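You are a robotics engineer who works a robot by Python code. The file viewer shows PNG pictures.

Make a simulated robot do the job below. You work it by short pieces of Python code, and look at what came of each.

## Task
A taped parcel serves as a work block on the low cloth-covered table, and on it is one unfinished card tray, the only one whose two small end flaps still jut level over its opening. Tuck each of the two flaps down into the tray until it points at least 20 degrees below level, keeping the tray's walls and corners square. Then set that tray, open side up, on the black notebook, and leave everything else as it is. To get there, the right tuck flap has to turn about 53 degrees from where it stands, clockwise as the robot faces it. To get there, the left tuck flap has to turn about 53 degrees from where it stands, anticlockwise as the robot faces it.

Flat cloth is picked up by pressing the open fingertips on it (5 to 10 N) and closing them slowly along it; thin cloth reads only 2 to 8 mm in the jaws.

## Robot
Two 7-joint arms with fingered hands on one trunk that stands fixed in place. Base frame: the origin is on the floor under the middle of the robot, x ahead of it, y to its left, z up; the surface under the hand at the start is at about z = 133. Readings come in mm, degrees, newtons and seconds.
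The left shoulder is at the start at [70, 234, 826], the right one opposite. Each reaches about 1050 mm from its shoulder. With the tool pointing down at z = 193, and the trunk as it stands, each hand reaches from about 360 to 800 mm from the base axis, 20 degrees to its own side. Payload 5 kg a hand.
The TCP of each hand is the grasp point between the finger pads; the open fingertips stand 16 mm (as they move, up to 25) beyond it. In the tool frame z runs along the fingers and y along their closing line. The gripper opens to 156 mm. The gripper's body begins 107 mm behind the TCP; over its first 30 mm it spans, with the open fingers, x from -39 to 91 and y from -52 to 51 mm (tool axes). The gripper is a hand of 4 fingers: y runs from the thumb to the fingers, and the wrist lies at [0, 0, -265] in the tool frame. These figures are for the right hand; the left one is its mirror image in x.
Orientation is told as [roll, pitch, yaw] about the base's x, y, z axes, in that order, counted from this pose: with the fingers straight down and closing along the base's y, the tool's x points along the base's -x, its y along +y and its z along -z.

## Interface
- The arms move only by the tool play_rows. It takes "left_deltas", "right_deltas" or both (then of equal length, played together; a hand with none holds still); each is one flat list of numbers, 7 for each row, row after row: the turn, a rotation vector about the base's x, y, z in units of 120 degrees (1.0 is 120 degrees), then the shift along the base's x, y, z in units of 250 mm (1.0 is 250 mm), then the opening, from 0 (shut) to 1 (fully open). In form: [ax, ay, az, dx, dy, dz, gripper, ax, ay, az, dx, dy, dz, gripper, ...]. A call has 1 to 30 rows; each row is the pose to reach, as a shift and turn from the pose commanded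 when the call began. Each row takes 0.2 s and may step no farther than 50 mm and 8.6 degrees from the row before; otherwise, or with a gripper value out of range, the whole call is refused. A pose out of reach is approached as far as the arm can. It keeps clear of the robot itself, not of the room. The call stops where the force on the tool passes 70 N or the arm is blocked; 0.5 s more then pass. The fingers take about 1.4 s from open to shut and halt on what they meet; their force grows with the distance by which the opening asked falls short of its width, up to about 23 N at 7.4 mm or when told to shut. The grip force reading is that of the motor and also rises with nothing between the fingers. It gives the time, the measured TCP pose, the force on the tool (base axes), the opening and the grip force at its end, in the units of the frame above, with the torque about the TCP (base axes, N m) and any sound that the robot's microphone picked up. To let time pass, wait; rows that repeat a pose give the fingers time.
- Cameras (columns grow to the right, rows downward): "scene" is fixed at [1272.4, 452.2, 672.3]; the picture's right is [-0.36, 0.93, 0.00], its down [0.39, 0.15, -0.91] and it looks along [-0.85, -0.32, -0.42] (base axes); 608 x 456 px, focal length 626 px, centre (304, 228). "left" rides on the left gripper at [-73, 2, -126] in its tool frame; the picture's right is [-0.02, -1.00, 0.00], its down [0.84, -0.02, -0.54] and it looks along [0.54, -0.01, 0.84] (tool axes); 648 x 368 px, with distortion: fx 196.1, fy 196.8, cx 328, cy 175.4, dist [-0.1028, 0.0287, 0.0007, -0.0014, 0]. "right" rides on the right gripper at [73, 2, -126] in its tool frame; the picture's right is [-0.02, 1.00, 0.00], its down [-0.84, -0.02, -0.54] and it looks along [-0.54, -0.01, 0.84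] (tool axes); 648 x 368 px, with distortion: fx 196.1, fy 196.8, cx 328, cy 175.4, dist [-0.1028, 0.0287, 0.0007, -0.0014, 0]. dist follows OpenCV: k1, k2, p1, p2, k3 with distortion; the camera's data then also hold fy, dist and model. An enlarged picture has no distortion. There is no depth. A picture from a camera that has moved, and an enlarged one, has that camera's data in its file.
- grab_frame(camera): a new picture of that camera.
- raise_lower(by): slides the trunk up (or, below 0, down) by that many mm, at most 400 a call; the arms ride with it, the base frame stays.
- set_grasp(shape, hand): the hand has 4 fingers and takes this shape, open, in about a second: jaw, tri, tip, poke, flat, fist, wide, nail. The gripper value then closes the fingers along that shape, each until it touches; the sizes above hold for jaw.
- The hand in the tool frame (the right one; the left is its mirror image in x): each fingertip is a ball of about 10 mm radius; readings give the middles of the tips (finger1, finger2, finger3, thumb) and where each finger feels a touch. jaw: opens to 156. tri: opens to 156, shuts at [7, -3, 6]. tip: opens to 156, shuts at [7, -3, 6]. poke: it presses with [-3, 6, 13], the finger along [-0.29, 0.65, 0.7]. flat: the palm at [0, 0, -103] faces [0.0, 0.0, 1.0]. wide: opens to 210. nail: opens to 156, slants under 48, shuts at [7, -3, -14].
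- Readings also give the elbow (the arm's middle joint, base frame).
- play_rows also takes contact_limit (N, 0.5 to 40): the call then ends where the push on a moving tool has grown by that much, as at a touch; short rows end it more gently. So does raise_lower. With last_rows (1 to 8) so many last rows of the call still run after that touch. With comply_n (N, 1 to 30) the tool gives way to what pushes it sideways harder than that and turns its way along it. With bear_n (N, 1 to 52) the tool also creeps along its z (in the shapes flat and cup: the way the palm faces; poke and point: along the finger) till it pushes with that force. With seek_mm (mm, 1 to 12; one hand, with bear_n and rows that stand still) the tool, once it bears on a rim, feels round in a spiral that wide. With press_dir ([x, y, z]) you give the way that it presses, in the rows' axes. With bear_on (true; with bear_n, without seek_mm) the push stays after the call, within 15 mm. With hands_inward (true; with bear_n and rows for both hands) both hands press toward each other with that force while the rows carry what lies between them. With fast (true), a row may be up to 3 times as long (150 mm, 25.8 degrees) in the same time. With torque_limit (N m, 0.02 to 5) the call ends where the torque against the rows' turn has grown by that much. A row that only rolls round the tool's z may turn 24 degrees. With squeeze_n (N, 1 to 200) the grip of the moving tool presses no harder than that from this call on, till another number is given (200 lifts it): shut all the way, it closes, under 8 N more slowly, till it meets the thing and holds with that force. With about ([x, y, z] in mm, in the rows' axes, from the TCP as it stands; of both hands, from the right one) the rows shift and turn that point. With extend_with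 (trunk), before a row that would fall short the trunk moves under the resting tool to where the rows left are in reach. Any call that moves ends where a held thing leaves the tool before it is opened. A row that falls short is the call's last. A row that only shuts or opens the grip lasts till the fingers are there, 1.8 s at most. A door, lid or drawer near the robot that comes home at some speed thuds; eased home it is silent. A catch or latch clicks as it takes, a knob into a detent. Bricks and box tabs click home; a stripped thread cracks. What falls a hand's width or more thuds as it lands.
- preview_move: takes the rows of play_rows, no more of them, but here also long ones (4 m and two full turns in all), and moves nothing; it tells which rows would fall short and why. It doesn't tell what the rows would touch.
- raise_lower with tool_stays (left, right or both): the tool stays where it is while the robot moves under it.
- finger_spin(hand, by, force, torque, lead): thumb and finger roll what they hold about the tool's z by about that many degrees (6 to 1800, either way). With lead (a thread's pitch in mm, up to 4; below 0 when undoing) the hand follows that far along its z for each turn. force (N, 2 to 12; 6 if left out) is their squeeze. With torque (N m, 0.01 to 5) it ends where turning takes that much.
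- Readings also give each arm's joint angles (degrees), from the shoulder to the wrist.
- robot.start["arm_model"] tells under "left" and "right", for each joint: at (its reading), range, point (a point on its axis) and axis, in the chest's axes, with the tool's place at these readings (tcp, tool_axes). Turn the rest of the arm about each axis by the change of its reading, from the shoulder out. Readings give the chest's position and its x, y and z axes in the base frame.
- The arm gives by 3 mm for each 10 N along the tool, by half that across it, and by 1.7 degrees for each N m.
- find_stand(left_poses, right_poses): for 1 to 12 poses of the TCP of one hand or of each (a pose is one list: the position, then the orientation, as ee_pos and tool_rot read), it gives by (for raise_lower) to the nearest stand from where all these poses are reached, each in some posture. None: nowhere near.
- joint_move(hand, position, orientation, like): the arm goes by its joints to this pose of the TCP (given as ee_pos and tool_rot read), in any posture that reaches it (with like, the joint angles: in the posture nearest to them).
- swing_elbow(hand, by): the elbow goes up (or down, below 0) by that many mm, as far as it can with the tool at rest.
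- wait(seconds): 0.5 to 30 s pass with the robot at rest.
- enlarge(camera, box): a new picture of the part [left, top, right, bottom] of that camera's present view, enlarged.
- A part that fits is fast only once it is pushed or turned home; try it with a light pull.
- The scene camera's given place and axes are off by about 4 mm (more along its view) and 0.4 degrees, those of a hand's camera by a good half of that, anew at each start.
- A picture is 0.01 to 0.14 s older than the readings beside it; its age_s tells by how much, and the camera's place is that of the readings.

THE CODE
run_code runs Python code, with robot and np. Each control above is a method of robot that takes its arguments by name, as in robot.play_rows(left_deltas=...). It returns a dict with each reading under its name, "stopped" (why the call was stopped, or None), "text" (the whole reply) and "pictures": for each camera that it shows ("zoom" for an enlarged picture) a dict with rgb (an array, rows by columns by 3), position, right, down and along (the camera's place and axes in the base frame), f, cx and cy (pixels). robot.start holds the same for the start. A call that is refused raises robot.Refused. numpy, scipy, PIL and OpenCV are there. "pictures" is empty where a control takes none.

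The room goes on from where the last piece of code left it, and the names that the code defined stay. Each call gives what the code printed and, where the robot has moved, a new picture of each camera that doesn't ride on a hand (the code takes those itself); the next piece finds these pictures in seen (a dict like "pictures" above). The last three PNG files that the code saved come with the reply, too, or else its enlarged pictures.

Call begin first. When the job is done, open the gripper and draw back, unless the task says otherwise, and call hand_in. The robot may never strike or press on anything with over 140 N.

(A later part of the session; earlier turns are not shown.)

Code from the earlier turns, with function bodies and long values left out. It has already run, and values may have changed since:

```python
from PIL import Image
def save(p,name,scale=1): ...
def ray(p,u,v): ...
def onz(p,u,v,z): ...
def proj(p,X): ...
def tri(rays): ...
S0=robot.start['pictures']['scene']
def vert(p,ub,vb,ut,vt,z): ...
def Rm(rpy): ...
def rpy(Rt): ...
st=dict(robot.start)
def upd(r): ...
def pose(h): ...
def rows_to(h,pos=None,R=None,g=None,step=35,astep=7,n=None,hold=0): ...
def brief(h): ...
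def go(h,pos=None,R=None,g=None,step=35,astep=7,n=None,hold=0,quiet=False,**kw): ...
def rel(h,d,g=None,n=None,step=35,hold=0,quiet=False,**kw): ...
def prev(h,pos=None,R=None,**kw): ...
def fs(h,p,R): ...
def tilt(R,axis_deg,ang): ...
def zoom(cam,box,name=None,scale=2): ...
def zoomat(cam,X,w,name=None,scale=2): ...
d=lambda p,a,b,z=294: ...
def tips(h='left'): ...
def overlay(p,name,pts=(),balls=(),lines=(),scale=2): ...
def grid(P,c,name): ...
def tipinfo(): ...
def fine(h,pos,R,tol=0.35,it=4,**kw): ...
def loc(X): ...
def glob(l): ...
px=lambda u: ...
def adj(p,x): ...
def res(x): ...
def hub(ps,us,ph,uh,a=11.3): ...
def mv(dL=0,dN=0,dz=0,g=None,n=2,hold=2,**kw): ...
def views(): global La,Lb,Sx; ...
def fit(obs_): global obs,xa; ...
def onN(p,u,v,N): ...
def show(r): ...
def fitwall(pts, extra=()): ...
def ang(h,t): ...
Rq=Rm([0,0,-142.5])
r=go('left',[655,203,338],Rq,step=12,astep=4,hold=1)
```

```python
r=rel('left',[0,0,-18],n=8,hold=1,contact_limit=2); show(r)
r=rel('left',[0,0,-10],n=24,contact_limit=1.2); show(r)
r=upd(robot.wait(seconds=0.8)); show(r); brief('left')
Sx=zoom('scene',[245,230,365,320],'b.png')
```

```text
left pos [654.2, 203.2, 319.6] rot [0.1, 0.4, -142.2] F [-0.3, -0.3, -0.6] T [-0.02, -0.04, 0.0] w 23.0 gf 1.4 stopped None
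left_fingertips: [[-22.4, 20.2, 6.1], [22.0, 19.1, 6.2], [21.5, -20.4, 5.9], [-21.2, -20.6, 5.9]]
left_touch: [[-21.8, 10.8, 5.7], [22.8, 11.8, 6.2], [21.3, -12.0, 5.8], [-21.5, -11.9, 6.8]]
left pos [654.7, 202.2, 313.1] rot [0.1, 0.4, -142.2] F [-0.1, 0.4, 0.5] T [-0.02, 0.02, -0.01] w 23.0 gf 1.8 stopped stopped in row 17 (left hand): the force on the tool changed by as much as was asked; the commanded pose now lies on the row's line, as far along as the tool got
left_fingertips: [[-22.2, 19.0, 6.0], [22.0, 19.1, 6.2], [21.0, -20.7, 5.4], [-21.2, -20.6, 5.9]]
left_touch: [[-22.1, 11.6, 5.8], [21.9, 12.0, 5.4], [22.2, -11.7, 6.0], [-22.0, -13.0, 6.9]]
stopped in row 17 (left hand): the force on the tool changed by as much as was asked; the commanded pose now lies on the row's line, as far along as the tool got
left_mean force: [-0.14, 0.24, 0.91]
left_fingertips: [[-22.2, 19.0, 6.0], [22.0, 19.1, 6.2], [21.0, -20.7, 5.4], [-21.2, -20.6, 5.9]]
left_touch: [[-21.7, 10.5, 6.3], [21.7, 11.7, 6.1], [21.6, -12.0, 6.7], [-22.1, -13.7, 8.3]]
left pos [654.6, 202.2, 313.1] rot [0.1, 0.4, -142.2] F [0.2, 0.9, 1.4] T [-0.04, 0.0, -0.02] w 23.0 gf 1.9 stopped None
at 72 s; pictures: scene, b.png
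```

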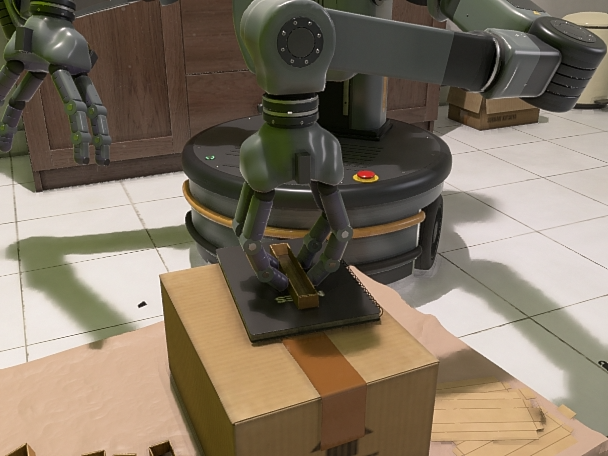

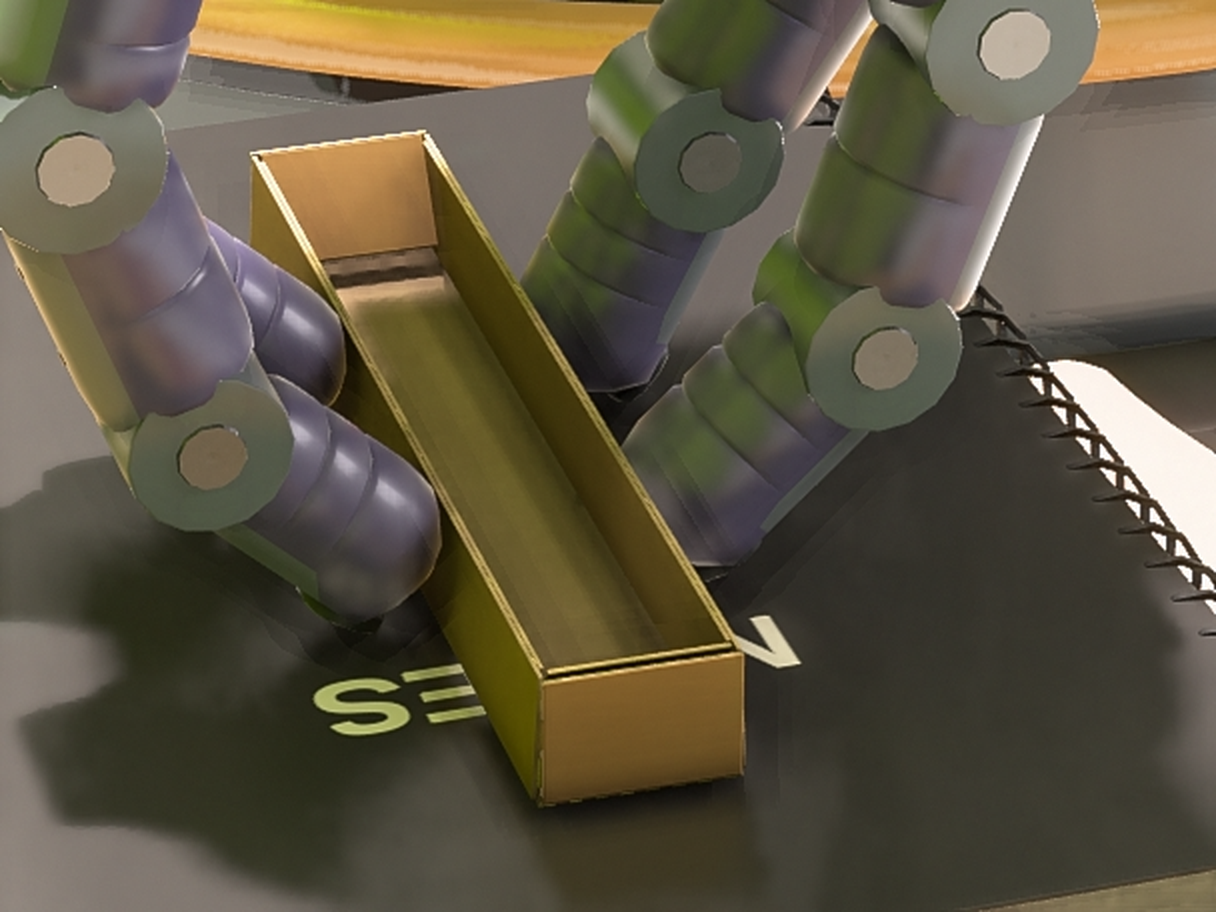

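```python
r=rel('left',[0,0,0.6],g=0.30,n=10,hold=4); show(r)
r=rel('left',[0,0,55],n=8,hold=1); show(r)
S1=zoom('scene',[245,230,365,320],'a.png')
S2=zoom('scene',[280,280,336,322],'b.png')
Lx=zoom('left',[230,30,426,200],'c.png')
```

```text
left pos [654.4, 202.9, 314.0] rot [0.1, 0.4, -142.2] F [0.0, 0.2, -1.1] T [-0.06, 0.0, 0.02] w 46.9 gf 0.0 stopped None
left_mean force: [0.34, -0.1, 0.17]
left_fingertips: [[-22.0, 33.1, 6.4], [22.4, 33.5, 6.2], [21.9, -32.4, 6.4], [-22.5, -33.3, 5.5]]
left pos [654.2, 202.9, 369.7] rot [0.2, 0.4, -142.2] F [0.6, -0.9, 0.5] T [0.01, -0.01, 0.02] w 46.9 gf 0.0 stopped None
left_fingertips: [[-22.0, 33.1, 6.4], [22.4, 33.5, 6.2], [21.9, -32.4, 6.4], [-22.5, -33.3, 5.5]]
at 77 s; pictures: scene, a.png, b.png, c.png
```

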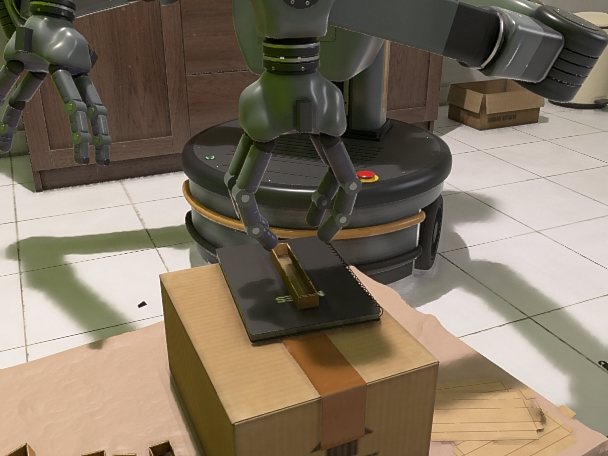

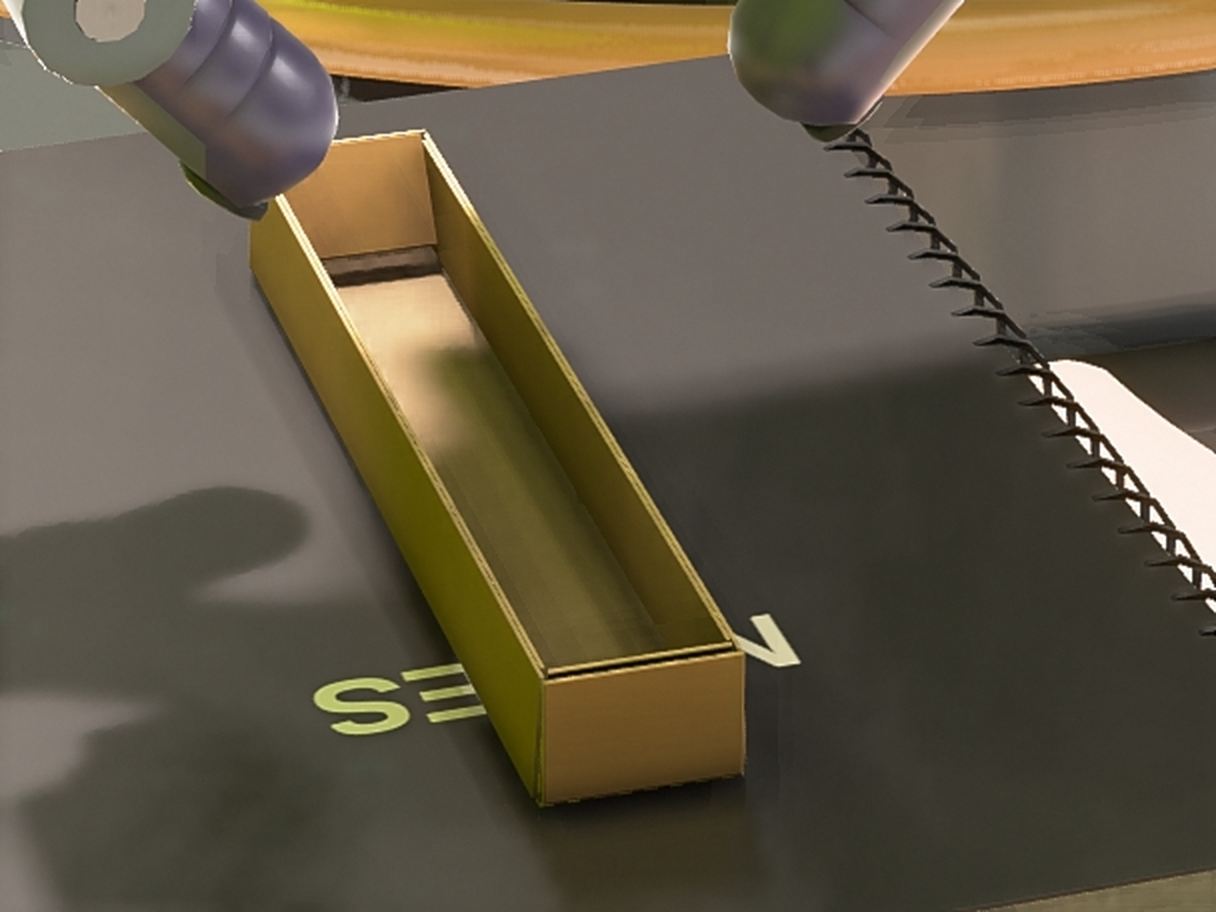

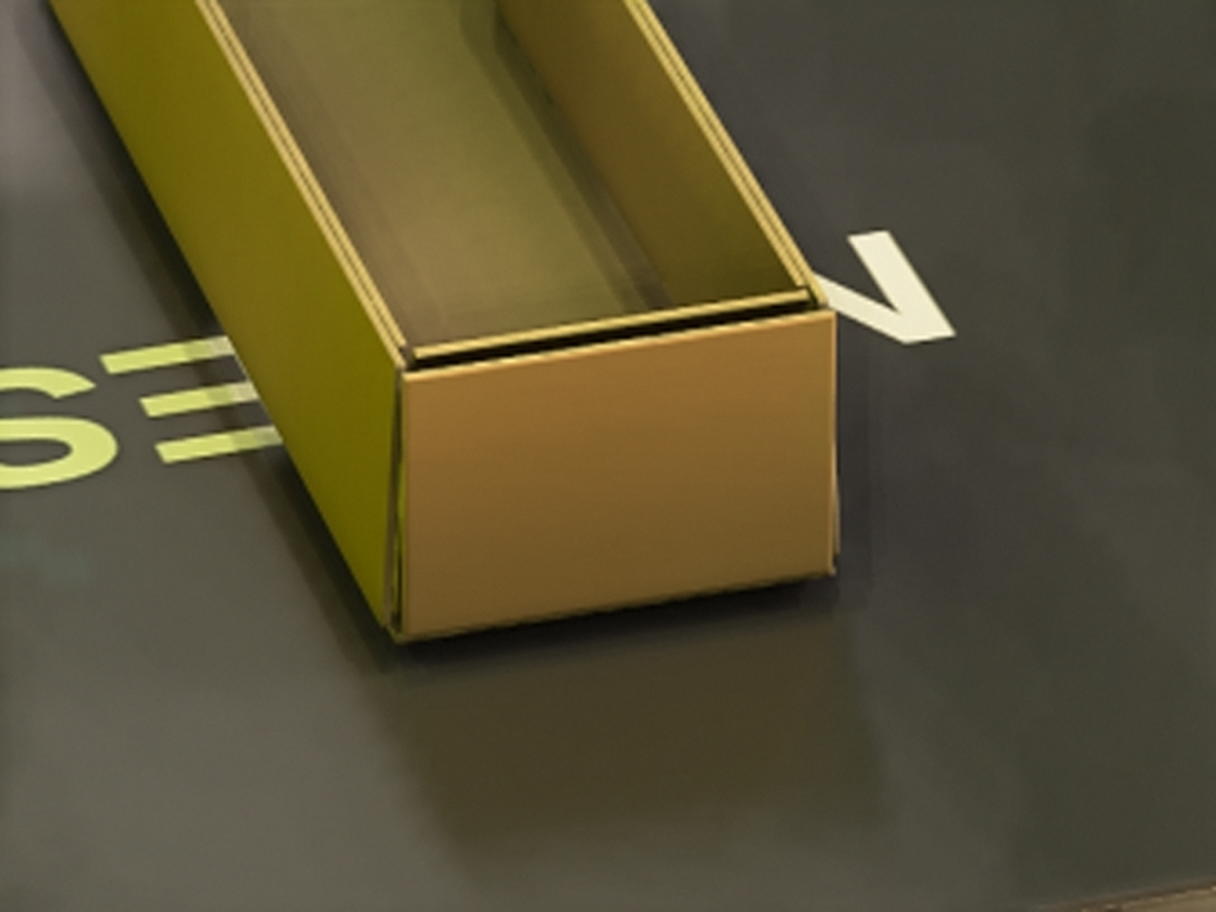

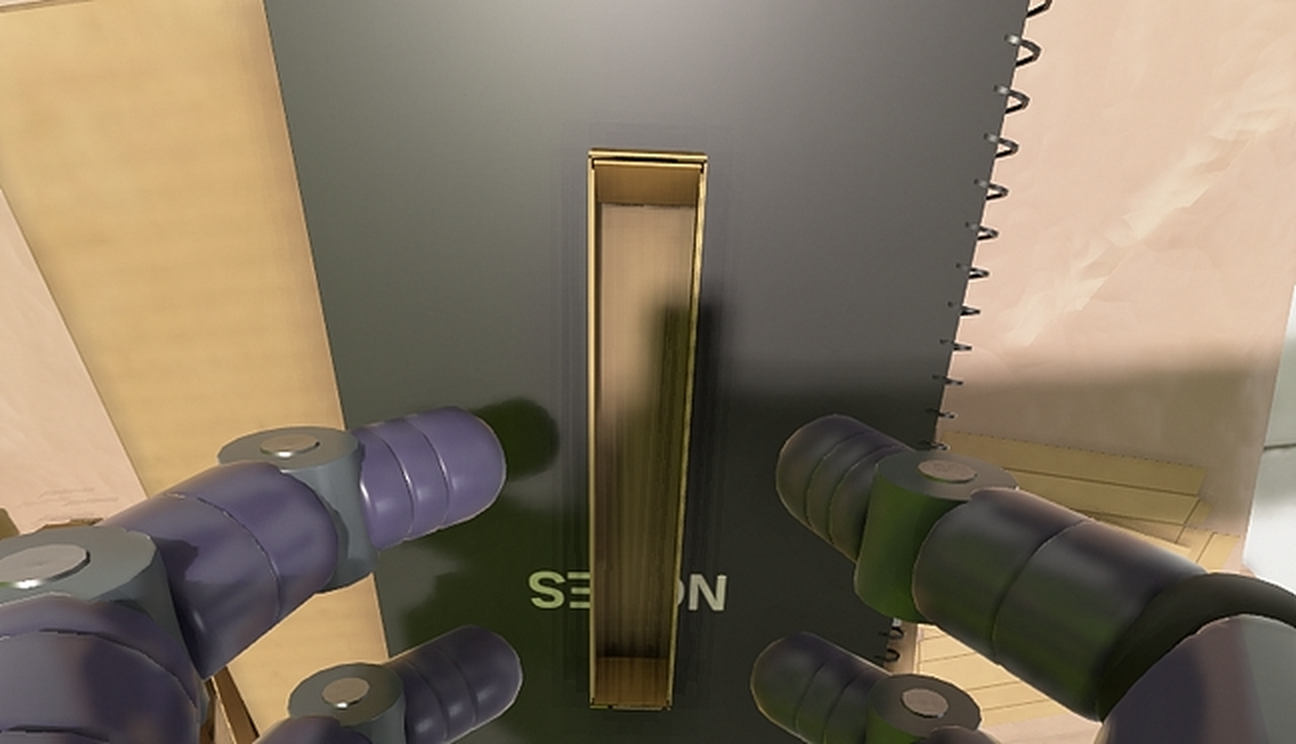

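```python
Lf=Lx
r=upd(robot.raise_lower(by=120)); 
r=go('left',[560,330,490],Rm([0,0,-90]),g=1.0,hold=4)
upd(robot.wait(seconds=3))
S3=zoom('scene',[245,230,365,320],'a.png')
Sn=robot.grab_frame(camera='scene')['pictures']['scene']
Image.fromarray(np.hstack([S0['rgb'][200:],Sn['rgb'][200:]]).astype(np.uint8)).save('b.png')
h,e1=tri([ray(S3,px(421),px(139)),ray(Lf,px(701),px(166))]); t,e2=tri([ray(S3,px(436),px(244)),ray(Lf,px(696),px(207))])
d=t-h; print(h,t,e1,e2,'flap angle',np.degrees(np.arctan2(-d[2],np.hypot(d[0],d[1]))),np.linalg.norm(d))
# other flap from the hand camera: crease and free edge on the tray's middle plane
ax=np.array([np.cos(np.radians(37.8)),np.sin(np.radians(37.8)),0])
H=onz(Lf,px(632),px(704),h[2]); o,dd=ray(Lf,px(632),px(658))
best=min(((np.linalg.norm(np.cross(H-14.6*np.cos(np.radians(a))*ax-[0,0,14.6*np.sin(np.radians(a))]-o,dd)),a) for a in np.arange(25,90,0.5))); print(best)
print([ (a,np.round((proj(Lf,H-14.6*np.cos(np.radians(a))*ax-[0,0,14.6*np.sin(np.radians(a))])[1]+.5)*2,1)) for a in (0,20,40,58,75)])
```

```text
left pos [560.5, 329.7, 490.0] rot [-0.1, -0.3, -89.9] F [-0.1, -0.2, 0.4] T [0.01, -0.02, -0.02] w 156.0 gf 0.0 stopped None
[597.4 170.3 309.4] [603.9 175.2 298.3] [0.2817724736503191, 0.28177247365040103] [0.49985338254872225, 0.49985338254865697] flap angle 53.74778849678409 13.769431856742832
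(np.float64(0.3192132480056228), np.float64(58.0))
[(0, np.float64(663.4)), (20, np.float64(656.0)), (40, np.float64(654.6)), (58, np.float64(658.5)), (75, np.float64(665.9))]
at 85 s; pictures: scene, a.png, b.png
```

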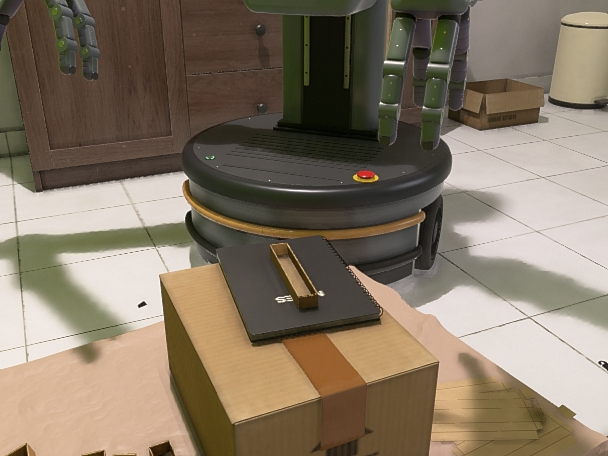

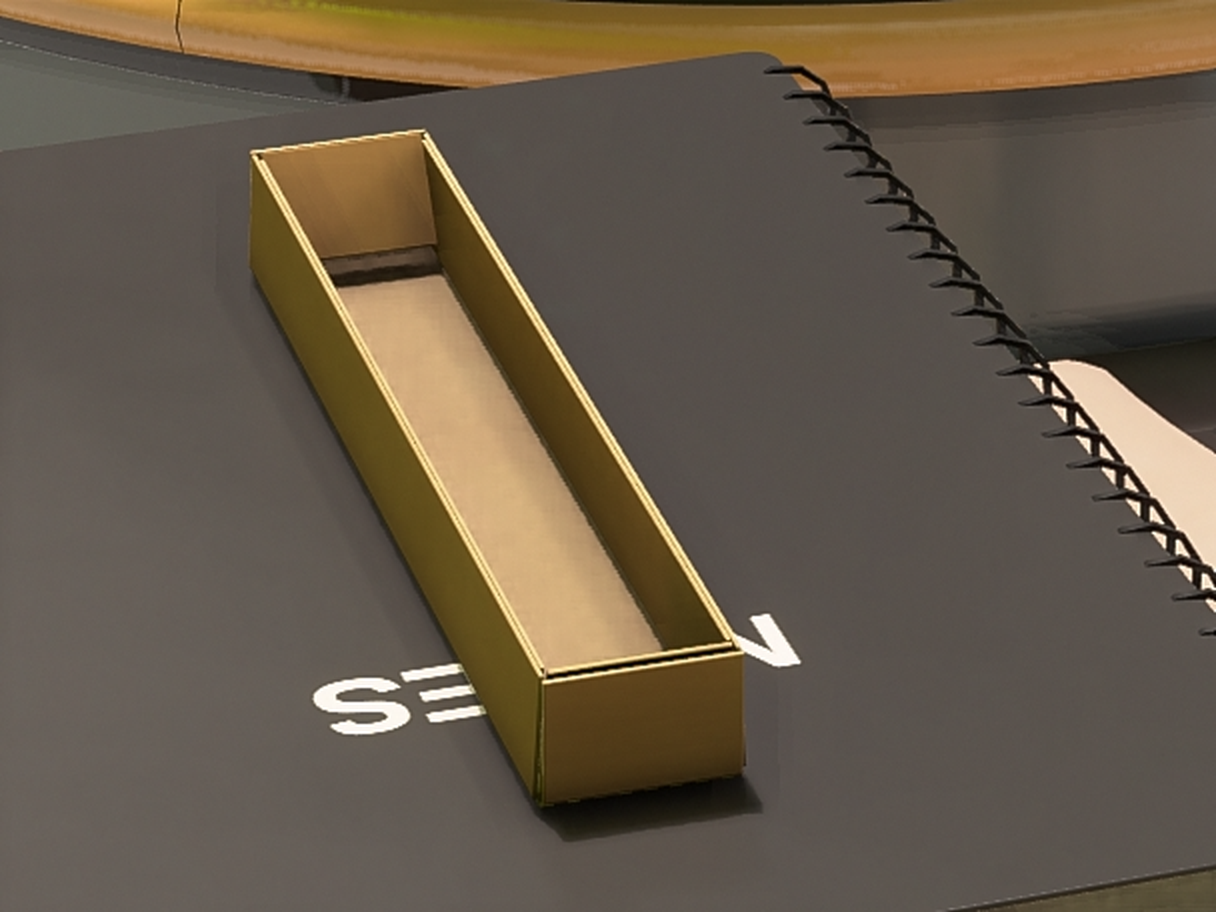

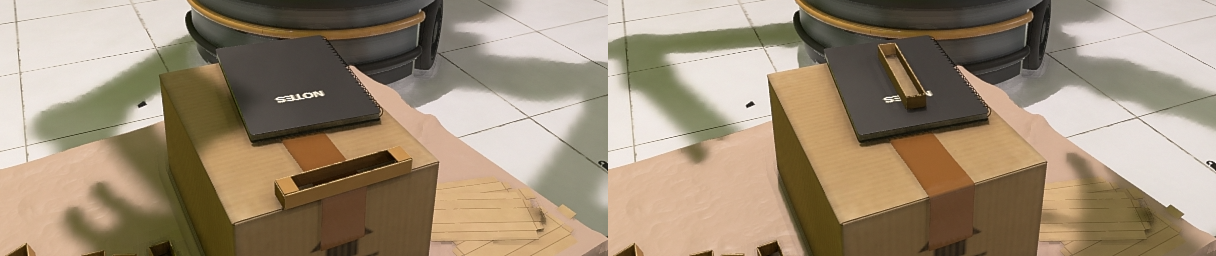

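Request:
hand_in()

```text
Handed in.
```

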